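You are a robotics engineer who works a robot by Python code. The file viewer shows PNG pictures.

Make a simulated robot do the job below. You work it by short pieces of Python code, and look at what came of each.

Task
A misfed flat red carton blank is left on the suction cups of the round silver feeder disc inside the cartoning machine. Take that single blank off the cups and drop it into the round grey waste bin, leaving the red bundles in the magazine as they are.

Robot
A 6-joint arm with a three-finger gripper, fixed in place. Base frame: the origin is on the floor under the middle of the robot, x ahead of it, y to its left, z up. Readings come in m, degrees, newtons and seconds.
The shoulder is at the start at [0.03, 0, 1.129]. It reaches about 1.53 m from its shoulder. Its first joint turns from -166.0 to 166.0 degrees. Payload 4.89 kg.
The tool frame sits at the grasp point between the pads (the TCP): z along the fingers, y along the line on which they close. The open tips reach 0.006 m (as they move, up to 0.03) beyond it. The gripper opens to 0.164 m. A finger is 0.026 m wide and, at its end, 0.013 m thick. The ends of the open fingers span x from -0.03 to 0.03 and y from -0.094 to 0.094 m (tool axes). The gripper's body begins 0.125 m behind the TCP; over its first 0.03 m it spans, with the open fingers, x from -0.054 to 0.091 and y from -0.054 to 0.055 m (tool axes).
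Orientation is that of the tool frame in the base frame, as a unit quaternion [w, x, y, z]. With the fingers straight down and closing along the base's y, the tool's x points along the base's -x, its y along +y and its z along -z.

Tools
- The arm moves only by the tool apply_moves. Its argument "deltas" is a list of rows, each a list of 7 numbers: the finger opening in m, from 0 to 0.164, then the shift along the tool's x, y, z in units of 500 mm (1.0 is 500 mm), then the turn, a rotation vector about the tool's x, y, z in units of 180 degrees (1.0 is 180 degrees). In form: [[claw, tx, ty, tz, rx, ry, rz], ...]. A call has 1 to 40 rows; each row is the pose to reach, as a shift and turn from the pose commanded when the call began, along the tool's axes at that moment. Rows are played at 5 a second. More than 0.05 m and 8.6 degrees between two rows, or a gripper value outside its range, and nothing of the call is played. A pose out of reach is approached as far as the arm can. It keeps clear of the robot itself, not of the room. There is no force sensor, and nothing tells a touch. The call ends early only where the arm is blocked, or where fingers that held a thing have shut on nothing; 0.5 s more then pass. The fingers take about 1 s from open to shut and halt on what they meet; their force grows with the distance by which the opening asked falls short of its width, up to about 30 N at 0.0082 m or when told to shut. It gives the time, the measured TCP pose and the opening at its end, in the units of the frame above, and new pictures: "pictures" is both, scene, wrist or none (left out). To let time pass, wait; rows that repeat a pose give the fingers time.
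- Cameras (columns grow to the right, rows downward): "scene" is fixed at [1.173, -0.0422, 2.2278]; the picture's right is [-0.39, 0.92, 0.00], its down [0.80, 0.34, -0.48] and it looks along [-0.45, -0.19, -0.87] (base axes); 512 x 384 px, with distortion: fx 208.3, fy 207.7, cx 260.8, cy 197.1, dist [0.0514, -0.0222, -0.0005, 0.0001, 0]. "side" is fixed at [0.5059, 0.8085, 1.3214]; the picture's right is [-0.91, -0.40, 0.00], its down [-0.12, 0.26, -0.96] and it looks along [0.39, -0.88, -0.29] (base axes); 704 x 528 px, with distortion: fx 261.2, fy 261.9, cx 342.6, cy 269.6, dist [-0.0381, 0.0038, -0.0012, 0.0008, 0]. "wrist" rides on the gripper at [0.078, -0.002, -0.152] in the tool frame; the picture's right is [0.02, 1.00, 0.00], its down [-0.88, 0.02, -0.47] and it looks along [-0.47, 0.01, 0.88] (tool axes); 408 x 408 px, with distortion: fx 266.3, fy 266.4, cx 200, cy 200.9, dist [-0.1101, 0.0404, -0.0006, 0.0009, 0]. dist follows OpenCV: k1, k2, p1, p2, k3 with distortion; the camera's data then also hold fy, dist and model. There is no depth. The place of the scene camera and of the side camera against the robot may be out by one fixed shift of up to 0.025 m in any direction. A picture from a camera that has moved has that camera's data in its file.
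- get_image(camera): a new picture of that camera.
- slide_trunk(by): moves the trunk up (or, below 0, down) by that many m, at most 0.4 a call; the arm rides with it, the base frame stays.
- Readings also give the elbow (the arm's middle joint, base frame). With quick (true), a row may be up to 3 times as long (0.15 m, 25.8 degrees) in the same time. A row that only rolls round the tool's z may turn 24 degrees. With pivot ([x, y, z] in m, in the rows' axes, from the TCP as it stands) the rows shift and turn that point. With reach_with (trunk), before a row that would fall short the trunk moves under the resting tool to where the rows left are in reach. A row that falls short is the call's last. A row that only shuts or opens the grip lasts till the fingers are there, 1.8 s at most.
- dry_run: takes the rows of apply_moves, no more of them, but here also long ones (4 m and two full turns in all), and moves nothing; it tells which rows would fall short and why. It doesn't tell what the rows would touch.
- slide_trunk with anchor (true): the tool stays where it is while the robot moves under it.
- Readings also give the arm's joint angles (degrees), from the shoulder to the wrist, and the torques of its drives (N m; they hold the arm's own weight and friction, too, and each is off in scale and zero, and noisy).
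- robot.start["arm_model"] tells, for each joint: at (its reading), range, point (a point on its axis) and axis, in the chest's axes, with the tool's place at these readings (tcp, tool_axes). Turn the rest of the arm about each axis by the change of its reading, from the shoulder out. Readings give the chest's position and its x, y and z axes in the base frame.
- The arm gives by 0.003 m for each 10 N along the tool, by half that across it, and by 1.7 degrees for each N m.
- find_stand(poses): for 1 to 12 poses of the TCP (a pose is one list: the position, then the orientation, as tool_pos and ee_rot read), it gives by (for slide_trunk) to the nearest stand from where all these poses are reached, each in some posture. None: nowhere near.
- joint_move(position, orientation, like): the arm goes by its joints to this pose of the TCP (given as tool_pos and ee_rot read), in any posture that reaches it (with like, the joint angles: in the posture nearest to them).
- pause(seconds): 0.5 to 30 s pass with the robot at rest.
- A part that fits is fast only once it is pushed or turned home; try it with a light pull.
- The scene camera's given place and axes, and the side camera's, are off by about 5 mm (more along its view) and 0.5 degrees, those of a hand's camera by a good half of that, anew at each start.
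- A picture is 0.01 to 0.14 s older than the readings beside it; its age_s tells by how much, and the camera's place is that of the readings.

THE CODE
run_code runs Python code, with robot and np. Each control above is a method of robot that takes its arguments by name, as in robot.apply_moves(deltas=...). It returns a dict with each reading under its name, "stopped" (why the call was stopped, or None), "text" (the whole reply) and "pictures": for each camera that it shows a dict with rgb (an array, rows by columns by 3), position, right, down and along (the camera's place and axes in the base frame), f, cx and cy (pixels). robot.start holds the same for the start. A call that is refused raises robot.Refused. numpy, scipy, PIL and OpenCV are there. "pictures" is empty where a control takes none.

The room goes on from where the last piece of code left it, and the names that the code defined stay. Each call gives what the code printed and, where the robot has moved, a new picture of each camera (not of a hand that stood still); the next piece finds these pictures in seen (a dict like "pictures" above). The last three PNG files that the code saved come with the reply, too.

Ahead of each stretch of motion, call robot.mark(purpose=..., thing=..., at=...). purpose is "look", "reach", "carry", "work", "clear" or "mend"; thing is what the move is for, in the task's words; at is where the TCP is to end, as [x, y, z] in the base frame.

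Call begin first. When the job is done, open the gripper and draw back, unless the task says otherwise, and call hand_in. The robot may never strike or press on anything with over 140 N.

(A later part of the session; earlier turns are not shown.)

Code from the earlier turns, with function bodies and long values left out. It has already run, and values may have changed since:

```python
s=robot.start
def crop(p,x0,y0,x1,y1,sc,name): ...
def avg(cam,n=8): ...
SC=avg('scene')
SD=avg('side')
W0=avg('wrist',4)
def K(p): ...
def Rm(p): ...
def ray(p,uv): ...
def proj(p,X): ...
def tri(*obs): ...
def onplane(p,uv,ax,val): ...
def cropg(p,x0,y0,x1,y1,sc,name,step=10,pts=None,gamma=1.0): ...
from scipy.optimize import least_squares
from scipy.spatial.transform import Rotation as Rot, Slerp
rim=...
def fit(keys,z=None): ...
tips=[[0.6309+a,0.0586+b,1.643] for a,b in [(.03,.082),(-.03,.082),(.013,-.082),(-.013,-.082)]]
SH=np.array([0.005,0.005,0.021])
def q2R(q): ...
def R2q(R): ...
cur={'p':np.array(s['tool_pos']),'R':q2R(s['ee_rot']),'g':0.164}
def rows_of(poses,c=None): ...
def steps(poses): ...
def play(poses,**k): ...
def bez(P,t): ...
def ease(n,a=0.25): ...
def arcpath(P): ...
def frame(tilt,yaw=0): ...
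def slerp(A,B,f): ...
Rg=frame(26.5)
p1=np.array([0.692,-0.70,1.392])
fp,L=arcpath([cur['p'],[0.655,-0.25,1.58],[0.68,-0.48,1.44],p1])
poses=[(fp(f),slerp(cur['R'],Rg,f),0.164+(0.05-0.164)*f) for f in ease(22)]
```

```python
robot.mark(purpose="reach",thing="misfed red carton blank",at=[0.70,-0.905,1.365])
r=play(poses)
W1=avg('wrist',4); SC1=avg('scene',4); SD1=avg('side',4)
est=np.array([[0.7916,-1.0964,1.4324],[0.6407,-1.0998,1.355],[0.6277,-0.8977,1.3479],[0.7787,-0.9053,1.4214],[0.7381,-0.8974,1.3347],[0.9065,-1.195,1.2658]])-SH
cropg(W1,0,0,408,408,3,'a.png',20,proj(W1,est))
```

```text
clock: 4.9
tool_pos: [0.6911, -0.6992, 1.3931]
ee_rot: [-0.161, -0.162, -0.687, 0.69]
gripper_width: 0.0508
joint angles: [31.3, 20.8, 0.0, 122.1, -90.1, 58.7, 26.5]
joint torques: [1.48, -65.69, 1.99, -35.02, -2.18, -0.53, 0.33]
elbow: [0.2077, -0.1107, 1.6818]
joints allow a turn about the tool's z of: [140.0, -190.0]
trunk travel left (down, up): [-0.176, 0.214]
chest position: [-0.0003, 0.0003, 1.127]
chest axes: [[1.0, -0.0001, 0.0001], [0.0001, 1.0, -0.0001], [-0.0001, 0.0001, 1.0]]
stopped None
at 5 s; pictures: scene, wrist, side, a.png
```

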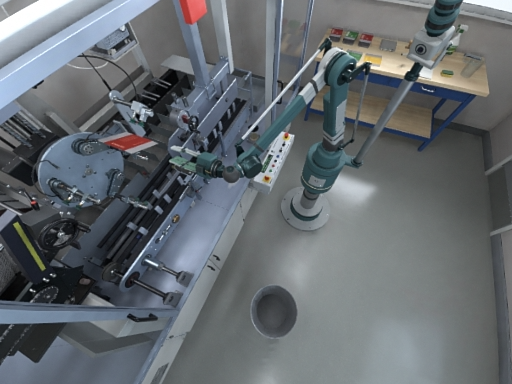

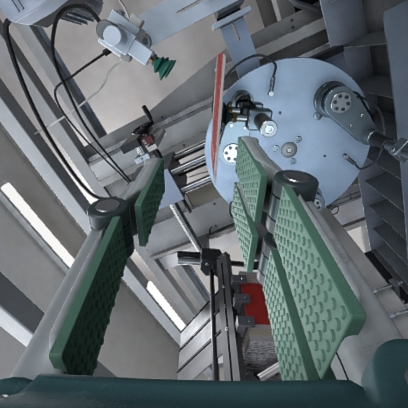

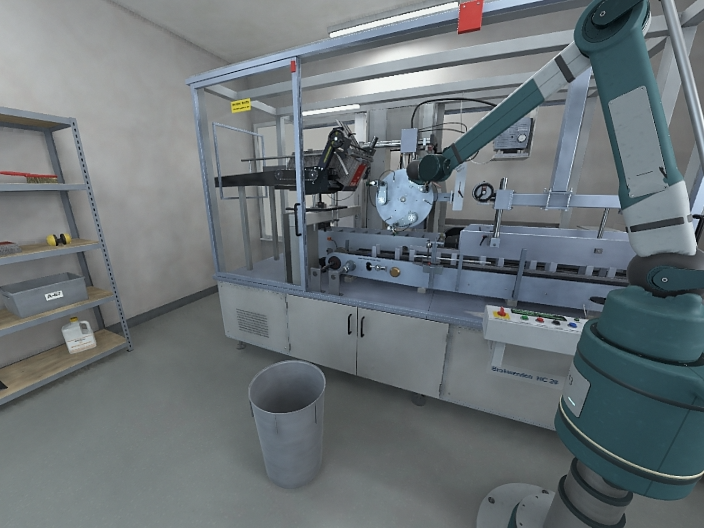

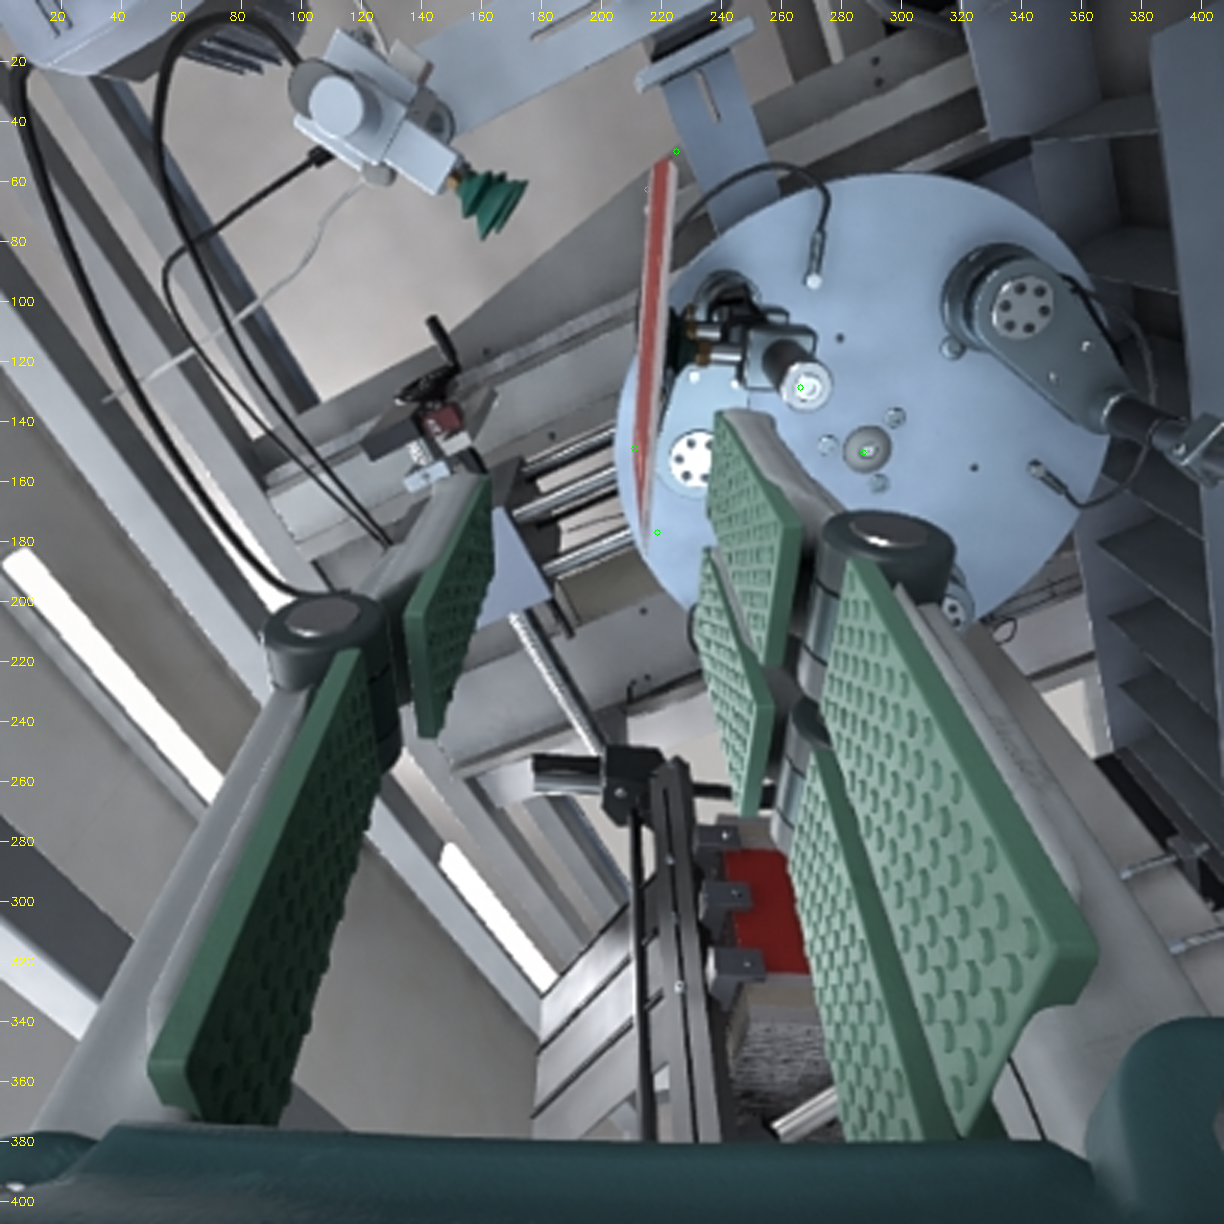

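```python
cropg(W1,190,40,290,120,11,'a.png',10)
cropg(W1,190,115,290,195,11,'b.png',10)
tips=[cur['p']+cur['R'].apply([a,b,0.027]) for a,b in [(.03,.025),(-.03,.025),(.013,-.025),(-.013,-.025)]]
cropg(SC1,120,120,220,195,11,'c.png',10,proj(SC1,np.array(tips)+SH))
```

```text
at 5 s; pictures: a.png, b.png, c.png
```

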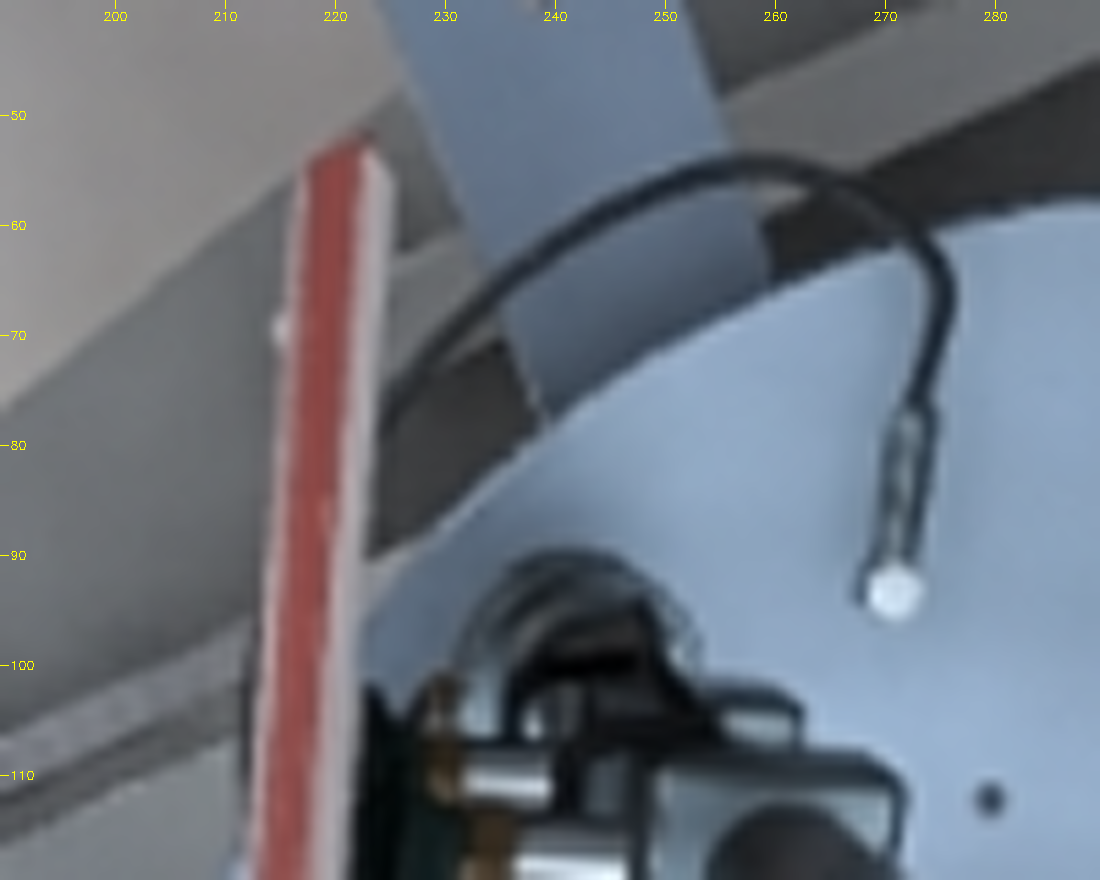

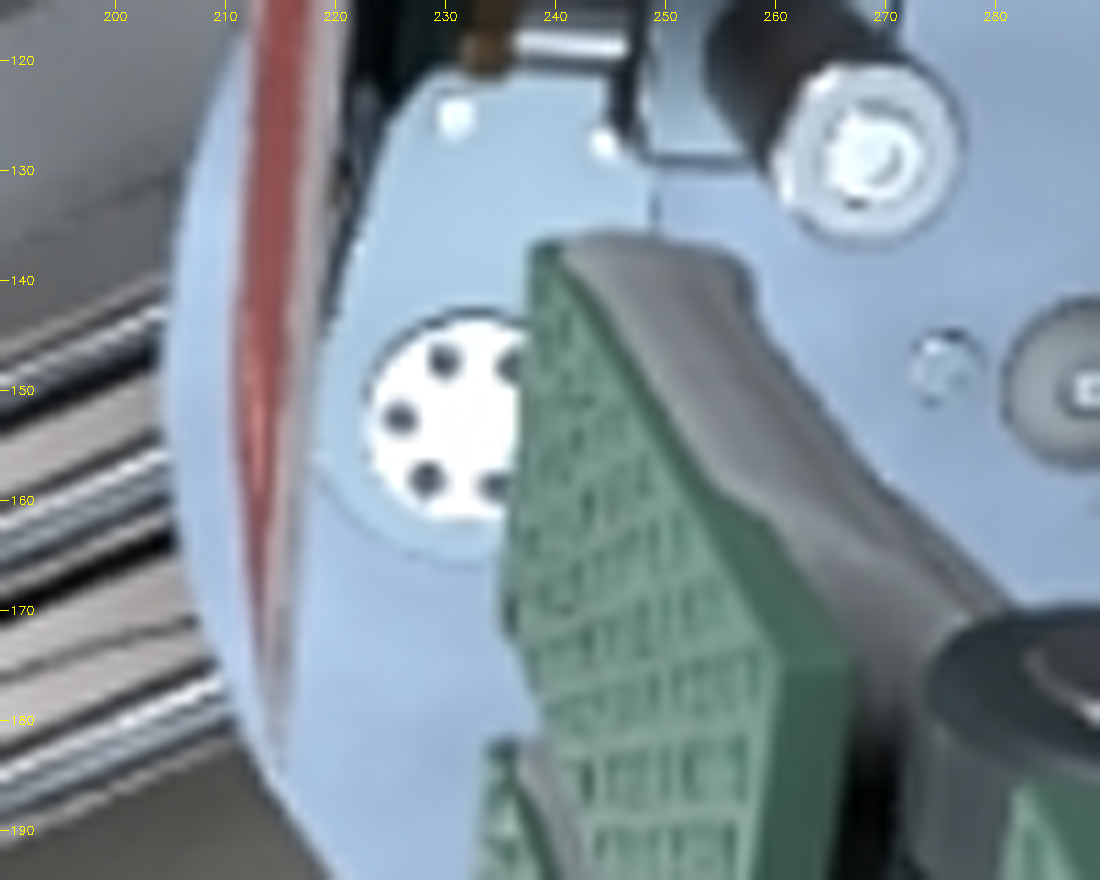

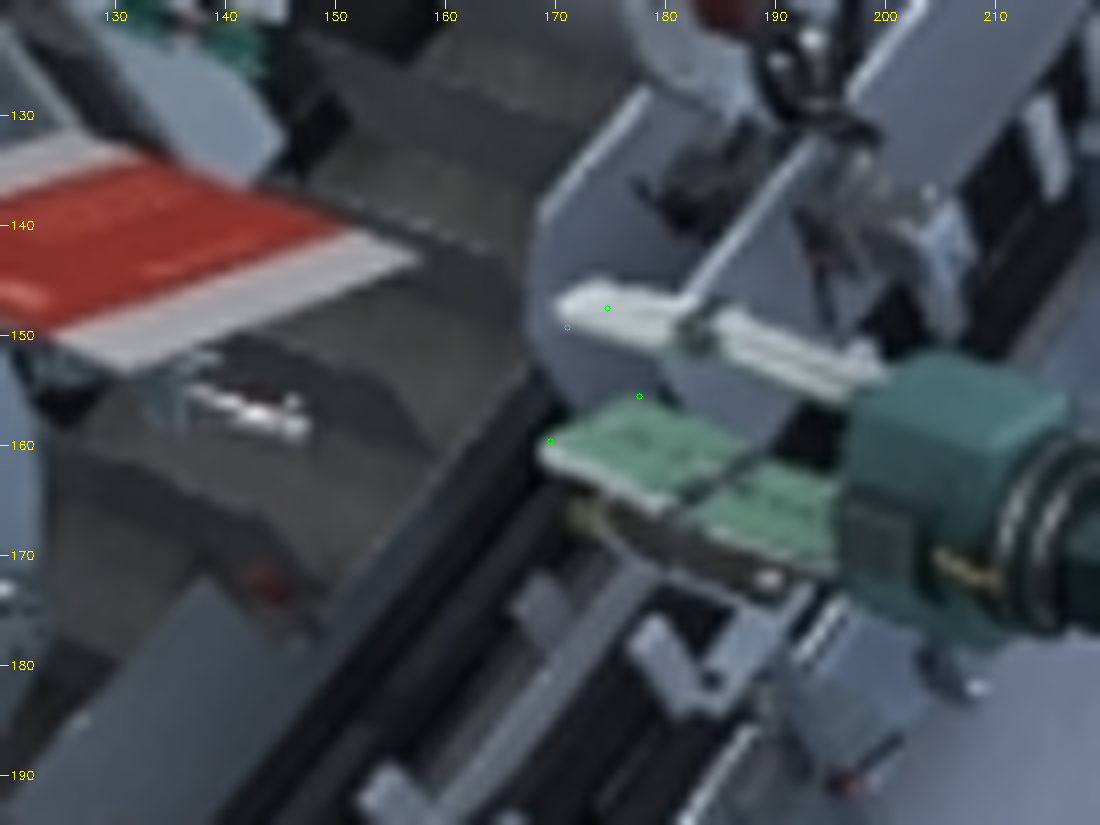

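```python
def shf(p): p=dict(p); p['position']=np.array(p['position'])-SH; return p
SCs=shf(SC); SDs=shf(SD)
pts={}
for n,a,b in [('A',(97,139.5),(210.5,151)),('B',(126,131.3),(215,68)),('C',(157.8,143),(225.2,56)),('D',(131,153.3),(215.3,184)),('redC',(152.3,140),(222.8,51.7)),('redB',(132.8,133.3),(217.3,56)),('shaft',(146.5,158),(268.7,128.5)),('disc',(88,171),(289,150)),('hub',(88.5,148.5),(232,152.7))]:
    pts[n],e=tri((SCs,a),(W1,b)); print(n,pts[n],e[0])
d=pts['D']-pts['C'];print(np.linalg.norm(d),np.degrees(np.arctan2(d[2],d[0])),(pts['C']+pts['D'])/2)
X=np.array([pts[k] for k in 'ABCD']);print(np.linalg.svd(X-X.mean(0))[2][2],X.mean(0))
print('cup',onplane(W1,(221.5,117),1,-0.964))
```

```text
A [ 0.7863 -1.0967  1.4158] 0.0032579021065864467
B [ 0.6399 -1.0958  1.3416] 0.004545155054357794
C [ 0.6289 -0.8978  1.3297] 3.6119350980293715e-05
D [ 0.7807 -0.9019  1.4068] 0.00269118370319953
redC [ 0.6226 -0.9401  1.3277] 0.0010763148903994964
redB [ 0.6253 -1.0691  1.3289] 0.0011361092871094546
shaft [ 0.7331 -0.903   1.3118] 0.0016281068962218795
disc [ 0.9015 -1.202   1.2417] 0.0018182342801581516
hub [ 0.8286 -1.1465  1.3754] 0.0006225237880167985
0.17038577229229396 26.919099995899163 [ 0.7048 -0.8998  1.3683]
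[-0.4517  0.0283  0.8917] [ 0.7089 -0.998   1.3735]
cup [ 0.7064 -0.964   1.3629]
at 5 s; pictures: none, as the robot has not moved
```

```python
Rt=q2R(r['ee_rot']);pt=np.array(r['tool_pos'])
print(proj(W1,[pt+Rt.apply([a,b,0.028]) for a,b in [(.03,.0254),(.004,.0254),(-.004,.0254),(-.03,.0254),(.013,-.0254),(-.013,-.0254)]]))
a=onplane(W1,(224.8,58),1,-0.9);b=onplane(W1,(215.2,182),1,-0.9);m=onplane(W1,(220.5,120),1,-0.9)
print(a,b,m,np.degrees(np.arctan2(*(b-a)[[2,0]])))
a2=onplane(W1,(215.3,70),1,-1.097);b2=onplane(W1,(210.8,148),1,-1.097)
print(a2,b2,np.degrees(np.arctan2(*(b2-a2)[[2,0]])))
t=np.radians(28);u=np.array([np.cos(t),0,np.sin(t)]);n=np.array([-np.sin(t),0,np.cos(t)])
print([x@n for x in (a,b,m,a2,b2)],[x@u for x in (a,b,m,a2,b2)], pts['shaft']@n, pts['shaft']@u)
```

```text
[[235.7081 137.5949]
 [232.8602 172.7854]
 [232.0299 182.8047]
 [229.4806 212.9287]
 [162.5117 159.7718]
 [164.0109 192.4881]]
[ 0.6307 -0.9     1.3309] [ 0.7746 -0.9     1.407 ] [ 0.6964 -0.9     1.365 ] 27.877296077390504
[ 0.6471 -1.097   1.3399] [ 0.7833 -1.097   1.4106] 27.430809491265514
[np.float64(0.878983353070628), np.float64(0.8786346361015545), np.float64(0.8782472751226585), np.float64(0.8792639022777393), np.float64(0.8777397727766828)] [np.float64(1.1816725686348046), np.float64(1.3445033861194888), np.float64(1.2557465865948345), np.float64(1.20042919214269), np.float64(1.3538458668115594)] 0.8140999204526093 1.2631763320727685
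at 5 s; pictures: none, as the robot has not moved
```

```python
pg=u*1.263+n*0.879+np.array([0,-0.901,0]); Rg=frame(27.8); print(pg)
fp,L=arcpath([cur['p'],pg+[0,0.15,0]+0.004*n,pg+[0,0.12,0],pg+[0,0.08,0],pg])
poses=[(fp(f),slerp(cur['R'],Rg,min(1,f*1.6)),0.05+(0.034-0.05)*min(1,f*1.6)) for f in ease(10,0.4)]
print(steps(poses),[(round(p[1],3),round((p-pg)@n,4)) for p,_,_ in poses])
d=robot.dry_run(deltas=rows_of(poses))['text'];print(d)
if 'every row' in d:
    robot.mark(purpose="reach",thing="misfed red carton blank",at=pg.tolist())
    r=play(poses)
    W2=avg('wrist',4); SC2=avg('scene',4)
    cropg(W2,0,0,408,408,3,'a.png',20)
    cropg(SC2,90,100,190,180,10,'b.png',10)
```

```text
[ 0.7025 -0.901   1.3691]
(np.float64(0.02867887854751465), np.float64(0.29189578457699294)) [(np.float64(-0.705), np.float64(0.0231)), (np.float64(-0.72), np.float64(0.0174)), (np.float64(-0.743), np.float64(0.0103)), (np.float64(-0.77), np.float64(0.0045)), (np.float64(-0.799), np.float64(0.0015)), (np.float64(-0.827), np.float64(0.0004)), (np.float64(-0.856), np.float64(0.0001)), (np.float64(-0.879), np.float64(0.0)), (np.float64(-0.895), np.float64(0.0)), (np.float64(-0.901), np.float64(0.0))]
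every row is in reach
clock: 7.4
tool_pos: [0.7003, -0.9015, 1.37]
ee_rot: [-0.17, -0.168, -0.685, 0.688]
gripper_width: 0.0339
joint angles: [42.0, 32.7, 0.0, 118.1, -90.2, 47.9, 27.8]
joint torques: [2.29, -78.48, 1.15, -36.35, -1.95, -0.3, 0.42]
elbow: [0.2685, -0.2117, 1.626]
joints allow a turn about the tool's z of: [140.0, -200.0]
trunk travel left (down, up): [-0.176, 0.214]
chest position: [-0.0002, 0.0003, 1.127]
chest axes: [[1.0, -0.0001, 0.0], [0.0001, 1.0, -0.0001], [0.0, 0.0001, 1.0]]
stopped None
at 7 s; pictures: scene, wrist, side, a.png, b.png
```

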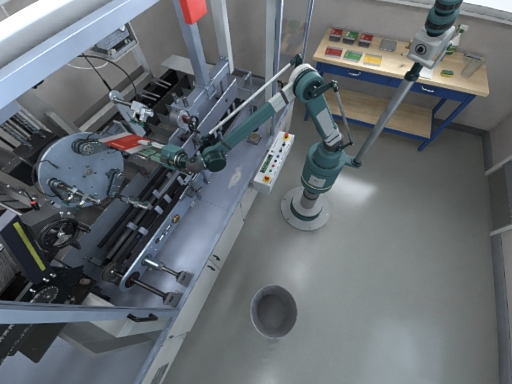

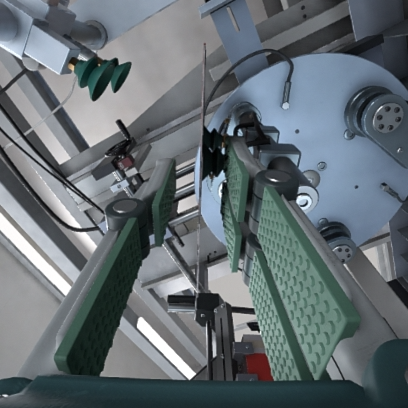

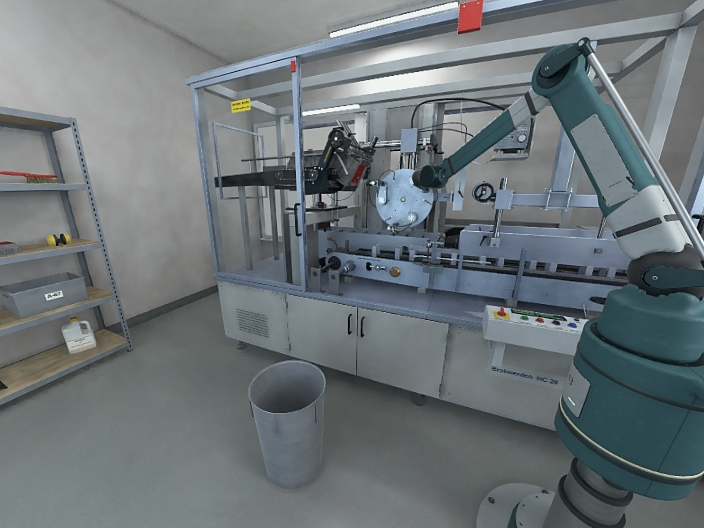

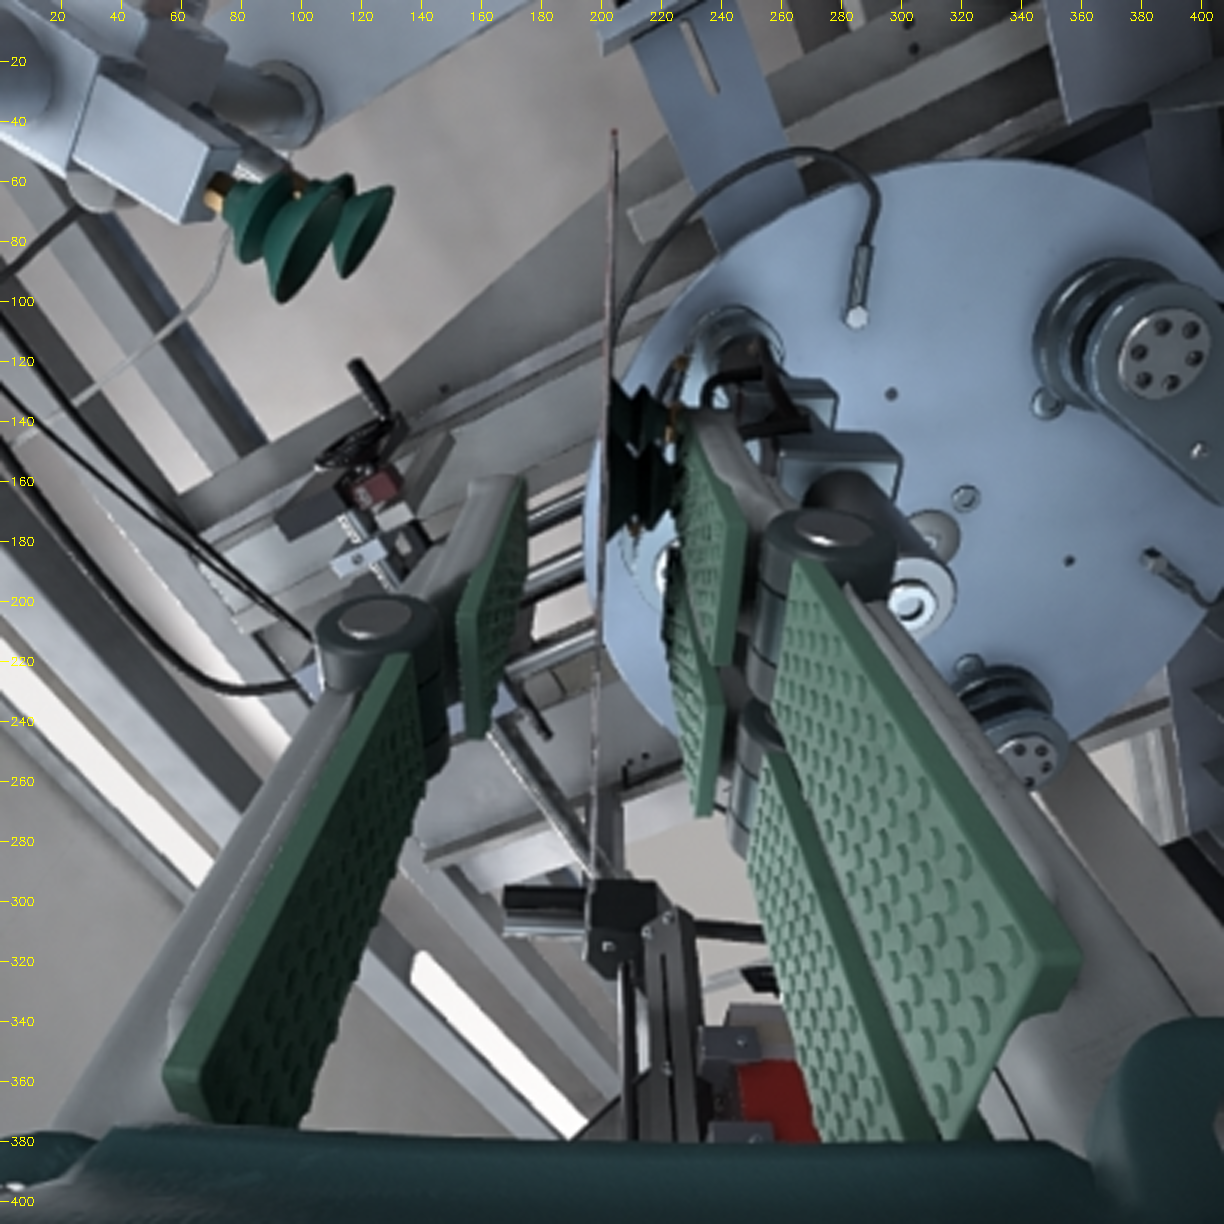

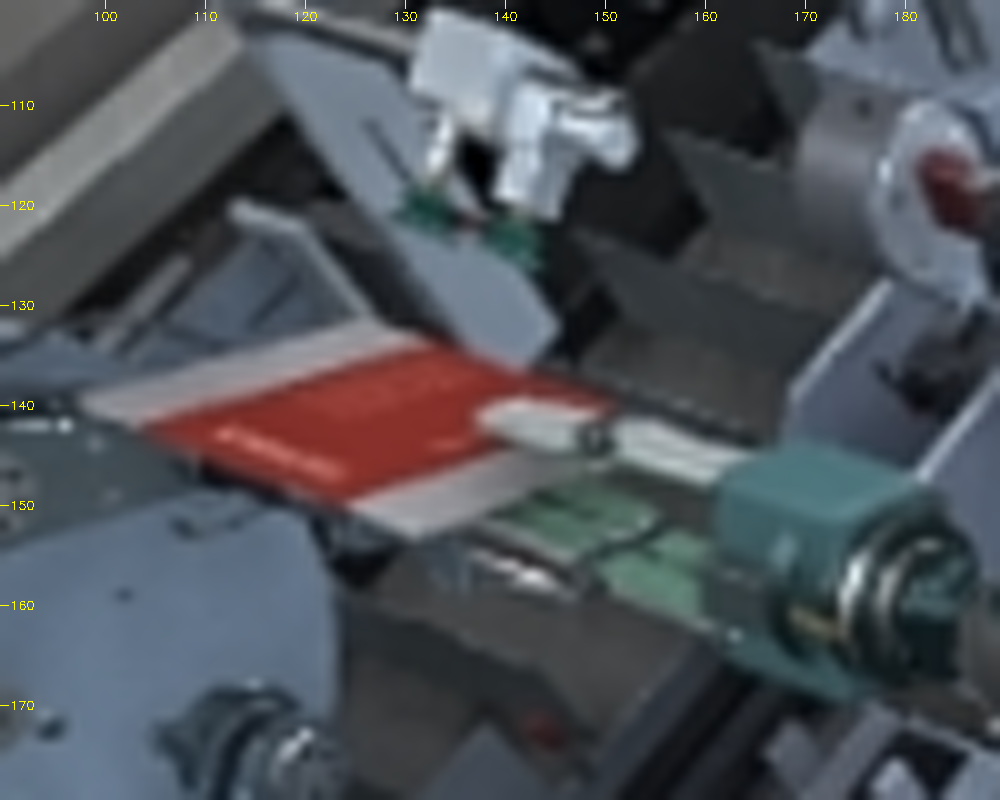

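```python
print('D',tri((W1,(215.3,184)),(W2,(196.7,300))), proj(W2,[pts['D'],pts['C'],pts['redC'],pts['redB']]))
print('shaft',tri((W1,(268.7,128.5)),(W2,(304,199))))
print('opp cup front',tri((W1,(161,79.5)),(W2,(93.5,100))),tri((W1,(175,59.5)),(W2,(130.5,61.5))))
for X in (tri((W1,(161,79.5)),(W2,(93.5,100)))[0],tri((W1,(175,59.5)),(W2,(130.5,61.5)))[0]): print((X-pg)@n,(X-pg)@u)
th=np.linspace(0,2*np.pi,50)
for y in (-0.955,-0.964,-0.975,-1.03,-1.04):
    c=np.array([pg[0],y,pg[2]]);q=proj(W2,[c+0.016*(np.cos(a)*u+np.sin(a)*np.array([0,1,0])) for a in th]);print(y,q[:,1].min(),q[:,1].max())
cropg(W2,150,110,270,320,5,'a.png',10,gamma=0.7)
```

```text
D (array([ 0.7694, -0.8814,  1.4056]), [np.float64(9.512953756567251e-05), np.float64(9.512953756542568e-05)]) [[202.0822 289.2214]
 [206.2444  48.1194]
 [203.5286  39.7813]
 [202.376   51.3885]]
shaft (array([ 0.7319, -0.8951,  1.3113]), [np.float64(0.00047685354733701887), np.float64(0.000476853547337183)])
opp cup front (array([ 0.6192, -0.9604,  1.4205]), [np.float64(0.00032094201633463666), np.float64(0.000320942016334875)]) (array([ 0.6014, -1.0348,  1.396 ]), [np.float64(0.0006586632039919928), np.float64(0.0006586632039919326)])
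0.08452448883091658 -0.0493529048457265
0.07121764590190144 -0.07659097665675153
-0.955 144.599498701608 183.76019280492145
-0.964 141.55125944392853 179.3691395053787
-0.975 138.11220668109567 174.40330956051977
-1.03 124.44229190241565 154.6744110836701
-1.04 122.45675522731436 151.80824247295644
at 7 s; pictures: a.png
```

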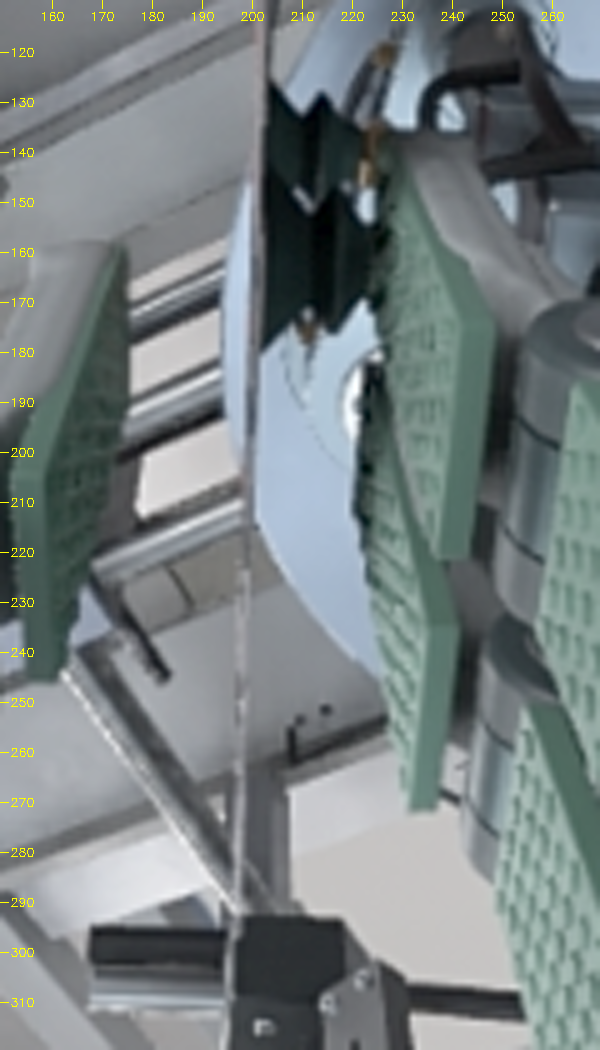

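```python
r=play([(cur['p'],cur['R'],0.0)])
W3=avg('wrist',3)
cropg(W3,0,0,408,408,3,'a.png',20)
```

```text
clock: 8.2
tool_pos: [0.7003, -0.9015, 1.37]
ee_rot: [-0.17, -0.168, -0.685, 0.688]
gripper_width: 0.0011
joint angles: [42.0, 32.7, 0.0, 118.1, -90.2, 47.9, 27.8]
joint torques: [1.33, -79.66, 2.03, -35.99, -1.97, -0.42, 0.41]
elbow: [0.2685, -0.2117, 1.626]
joints allow a turn about the tool's z of: [140.0, -200.0]
trunk travel left (down, up): [-0.176, 0.214]
chest position: [-0.0002, 0.0002, 1.127]
chest axes: [[1.0, 0.0, 0.0], [0.0, 1.0, 0.0], [0.0, 0.0, 1.0]]
stopped None
at 8 s; pictures: scene, wrist, side, a.png
```

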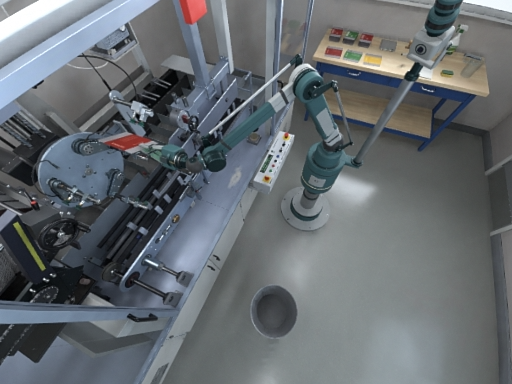

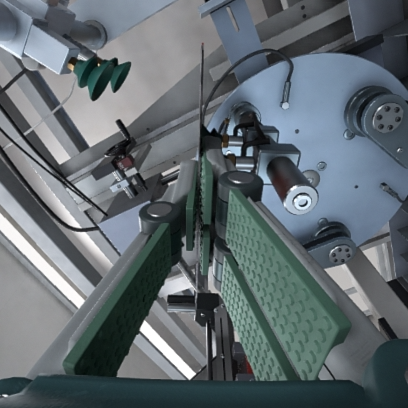

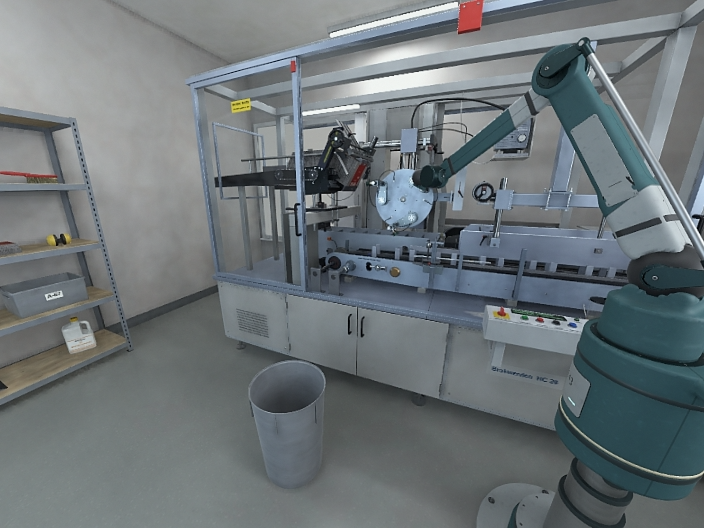

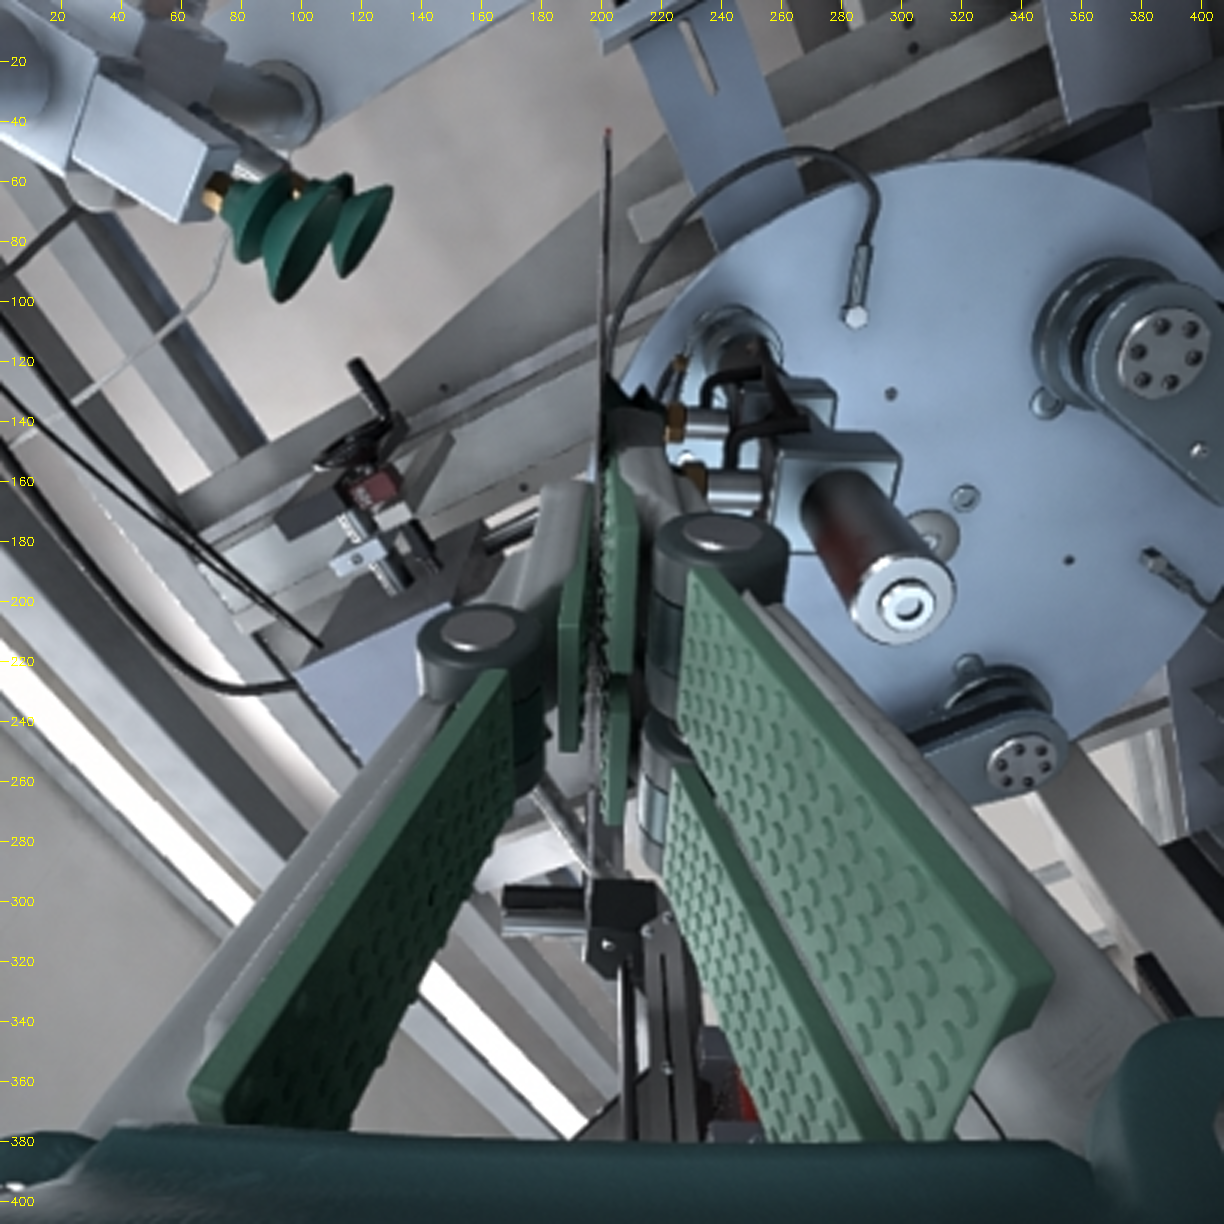

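```python
pl=pg+0.028*n
robot.mark(purpose="work",thing="misfed red carton blank, off the suction cups",at=pl.tolist())
poses=[(pg+(pl-pg)*f,Rg,0.0) for f in ease(7,0.4)]
r=play(poses)
W4=avg('wrist',3);SC4=avg('scene',3)
cropg(W4,0,0,408,408,3,'a.png',20)
cropg(SC4,90,100,190,180,10,'b.png',10)
```

```text
clock: 9.9
tool_pos: [0.6884, -0.9007, 1.3943]
ee_rot: [-0.17, -0.168, -0.686, 0.688]
gripper_width: 0.0011
joint angles: [42.6, 30.8, 0.0, 116.5, -90.1, 47.3, 27.7]
joint torques: [1.08, -77.48, 0.94, -36.89, -1.99, -0.39, 0.47]
elbow: [0.2524, -0.2094, 1.6372]
joints allow a turn about the tool's z of: [140.0, -200.0]
trunk travel left (down, up): [-0.176, 0.214]
chest position: [-0.0002, 0.0002, 1.127]
chest axes: [[1.0, 0.0, 0.0], [0.0, 1.0, 0.0], [0.0, 0.0, 1.0]]
stopped None
at 10 s; pictures: scene, wrist, side, a.png, b.png
```

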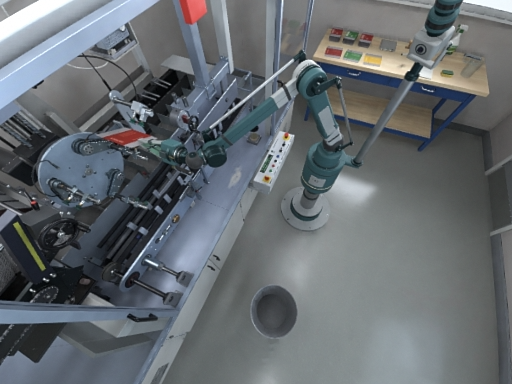

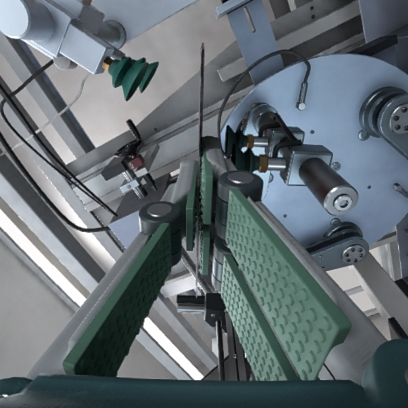

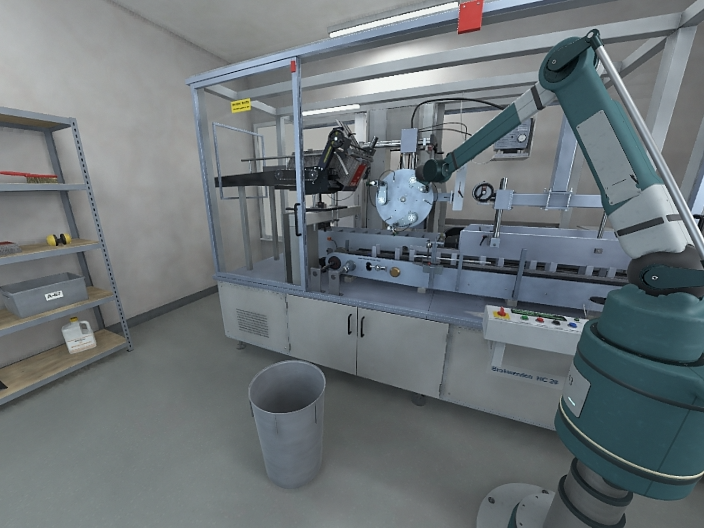

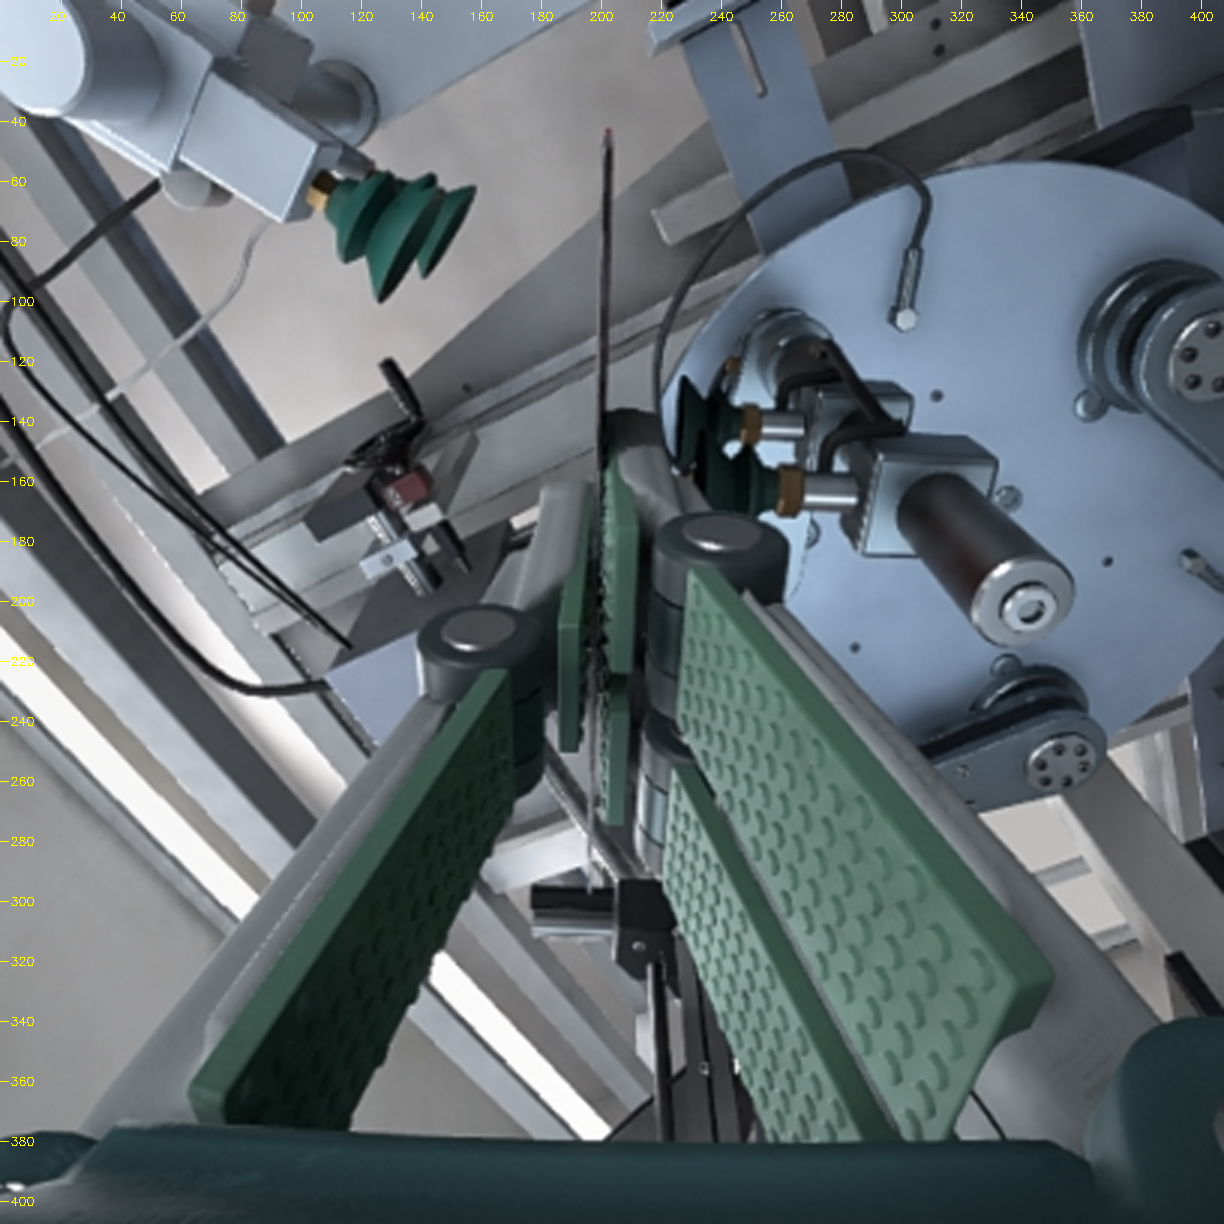

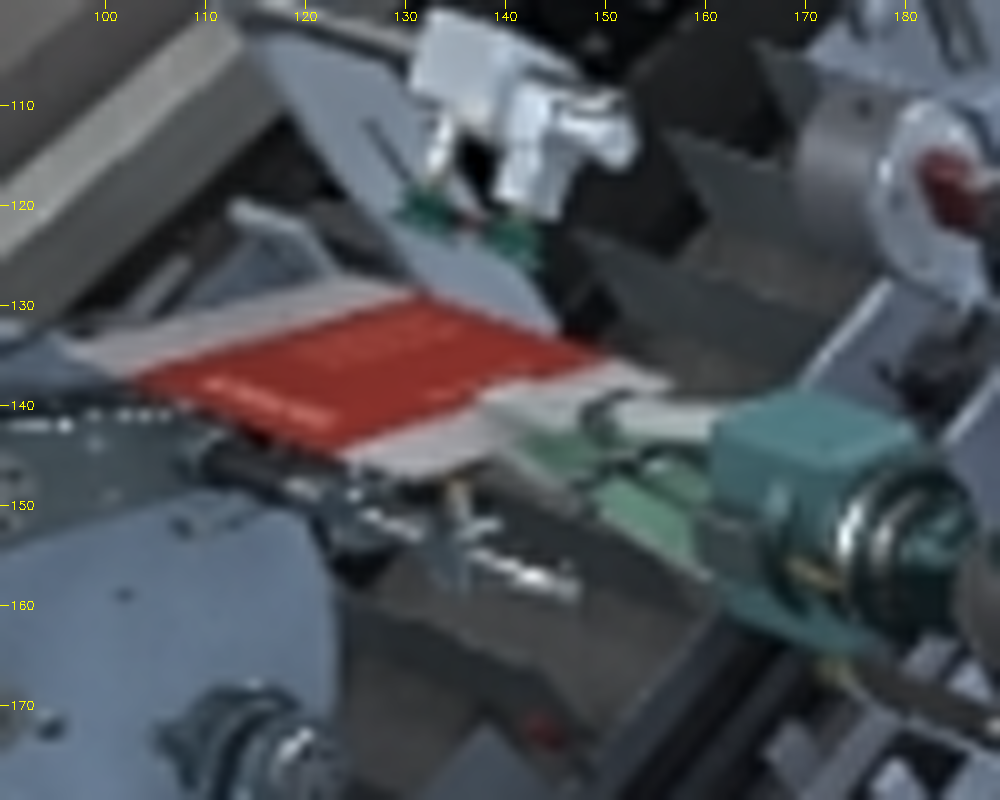

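```python
pb=np.array([1.110,0.027,0.58])
a0=cur['p'].copy();a1=a0+[0,0.21,0]
X=[a0+(a1-a0)*t for t in np.linspace(0,1,50)[:-1]]+[bez([a1,a1+[0,0.22,0],[0.88,-0.12,1.33],pb+[0,0,0.52],pb+[0,0,0.28],pb],t) for t in np.linspace(0,1,400)]
X=np.array(X);Ls=np.r_[0,np.cumsum(np.linalg.norm(np.diff(X,axis=0),axis=1))]
Rb=Rot.from_euler('x',90,degrees=True)*Rg
ss=lambda x:(lambda y:y*y*(3-2*y))(np.clip(x,0,1))
poses=[]
for f in ease(40,0.17):
    l=f*Ls[-1];p=np.array([np.interp(l,Ls,X[:,i]) for i in range(3)])
    poses.append((p,slerp(Rg,Rb,ss((l-0.22)/(Ls[-1]-0.22-0.18))),0.0))
print(Ls[-1],steps(poses))
for p,R,g in poses[::2]+poses[-1:]: print(p,'tip',p+R.apply([0,0,.2]),'wrist',p-R.apply([0,0,.297]))
print(robot.dry_run(deltas=rows_of(poses))['text'])
```

```text
1.5571811822710615 (np.float64(0.04438675796499054), np.float64(5.176266989092001))
[ 0.6894 -0.8959  1.3938] tip [ 0.6894 -1.0959  1.3938] wrist [ 0.6894 -0.5989  1.3938]
[ 0.6894 -0.8566  1.3938] tip [ 0.6894 -1.0566  1.3938] wrist [ 0.6894 -0.5596  1.3938]
[ 0.6894 -0.7862  1.3938] tip [ 0.6894 -0.9862  1.3938] wrist [ 0.6894 -0.4892  1.3938]
[ 0.6894 -0.6995  1.3938] tip [ 0.6894 -0.8995  1.3938] wrist [ 0.6894 -0.4025  1.3938]
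[ 0.6976 -0.6114  1.3905] tip [ 0.6976 -0.8113  1.3872] wrist [ 0.6976 -0.3144  1.3955]
[ 0.7202 -0.5262  1.38  ] tip [ 0.7202 -0.7256  1.3639] wrist [ 0.7202 -0.2302  1.404 ]
[ 0.7516 -0.445   1.3627] tip [ 0.7516 -0.6416  1.3259] wrist [ 0.7516 -0.1531  1.4174]
[ 0.7889 -0.3682  1.3386] tip [ 0.7889 -0.558   1.2754] wrist [ 0.7889 -0.0864  1.4324]
[ 0.8302 -0.2961  1.3075] tip [ 0.8302 -0.4735  1.215 ] wrist [ 0.8302 -0.0328  1.4448]
[ 0.8741 -0.2293  1.269 ] tip [ 0.8741 -0.3879  1.1472] wrist [0.8741 0.0063 1.4499]
[ 0.919  -0.1684  1.2226] tip [ 0.919  -0.3027  1.0743] wrist [0.919  0.0309 1.4428]
[ 0.9633 -0.1145  1.1678] tip [ 0.9633 -0.2204  0.9981] wrist [0.9633 0.0427 1.4197]
[ 1.0048 -0.0686  1.1042] tip [ 1.0048 -0.1448  0.9193] wrist [1.0048 0.0446 1.3788]
[ 1.0413 -0.0318  1.0323] tip [ 1.0413 -0.08    0.8381] wrist [1.0413 0.0397 1.3205]
[ 1.0706 -0.0048  0.953 ] tip [ 1.0706 -0.0294  0.7545] wrist [1.0706 0.0318 1.2478]
[1.0913 0.0128 0.8686] tip [1.0913 0.0047 0.6687] wrist [1.0913 0.0247 1.1653]
[1.1035 0.0223 0.7812] tip [1.1035 0.022  0.5812] wrist [1.1035 0.0228 1.0782]
[1.1088 0.0262 0.6948] tip [1.1088 0.0262 0.4948] wrist [1.1088 0.0262 0.9918]
[1.1099 0.027  0.6244] tip [1.1099 0.027  0.4244] wrist [1.1099 0.027  0.9214]
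[1.11   0.027  0.5851] tip [1.11   0.027  0.3851] wrist [1.11   0.027  0.8821]
[1.11  0.027 0.58 ] tip [1.11  0.027 0.38 ] wrist [1.11  0.027 0.877]
every row is in reach
at 10 s; pictures: scene, wrist, side
```

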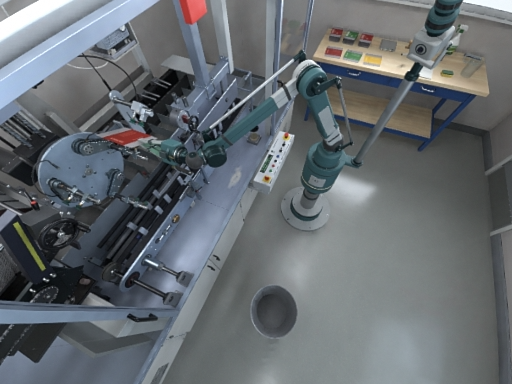

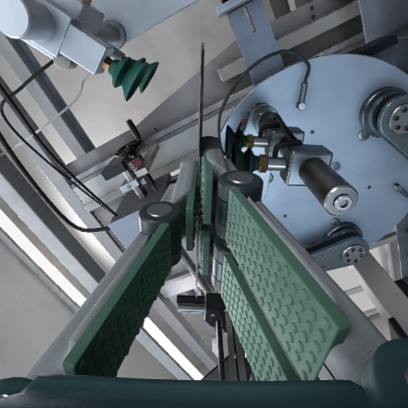

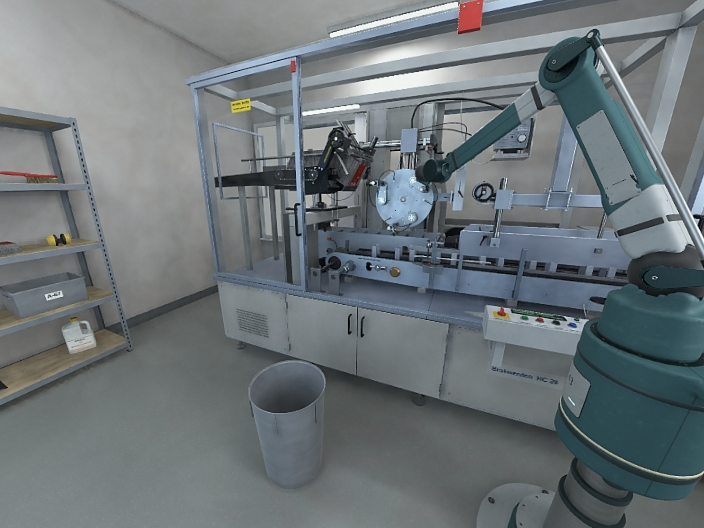

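```python
robot.mark(purpose="carry",thing="misfed red carton blank, to the round grey waste bin",at=pb.tolist())
r=play(poses)
W5=avg('wrist',2);SC5=avg('scene',2);SD5=avg('side',2)
cropg(SD5,200,250,400,500,4,'a.png',20)
cropg(SC5,220,250,330,360,8,'b.png',10)
```

```text
clock: 18.2
tool_pos: [1.1108, 0.0263, 0.5802]
ee_rot: [-0.001, 0.239, 0.971, -0.001]
gripper_width: 0.0011
joint angles: [-1.5, 78.2, 0.0, 132.9, -0.1, 90.2, 29.2]
joint torques: [1.92, -103.47, 0.65, -28.95, 0.29, -0.4, 0.24]
elbow: [0.6107, 0.0158, 1.2487]
joints allow a turn about the tool's z of: [140.0, -200.0]
trunk travel left (down, up): [-0.176, 0.214]
chest position: [-0.0002, 0.0001, 1.127]
chest axes: [[1.0, 0.0, 0.0], [0.0, 1.0, 0.0], [0.0, 0.0, 1.0]]
stopped None
at 18 s; pictures: scene, wrist, side, a.png, b.png
```

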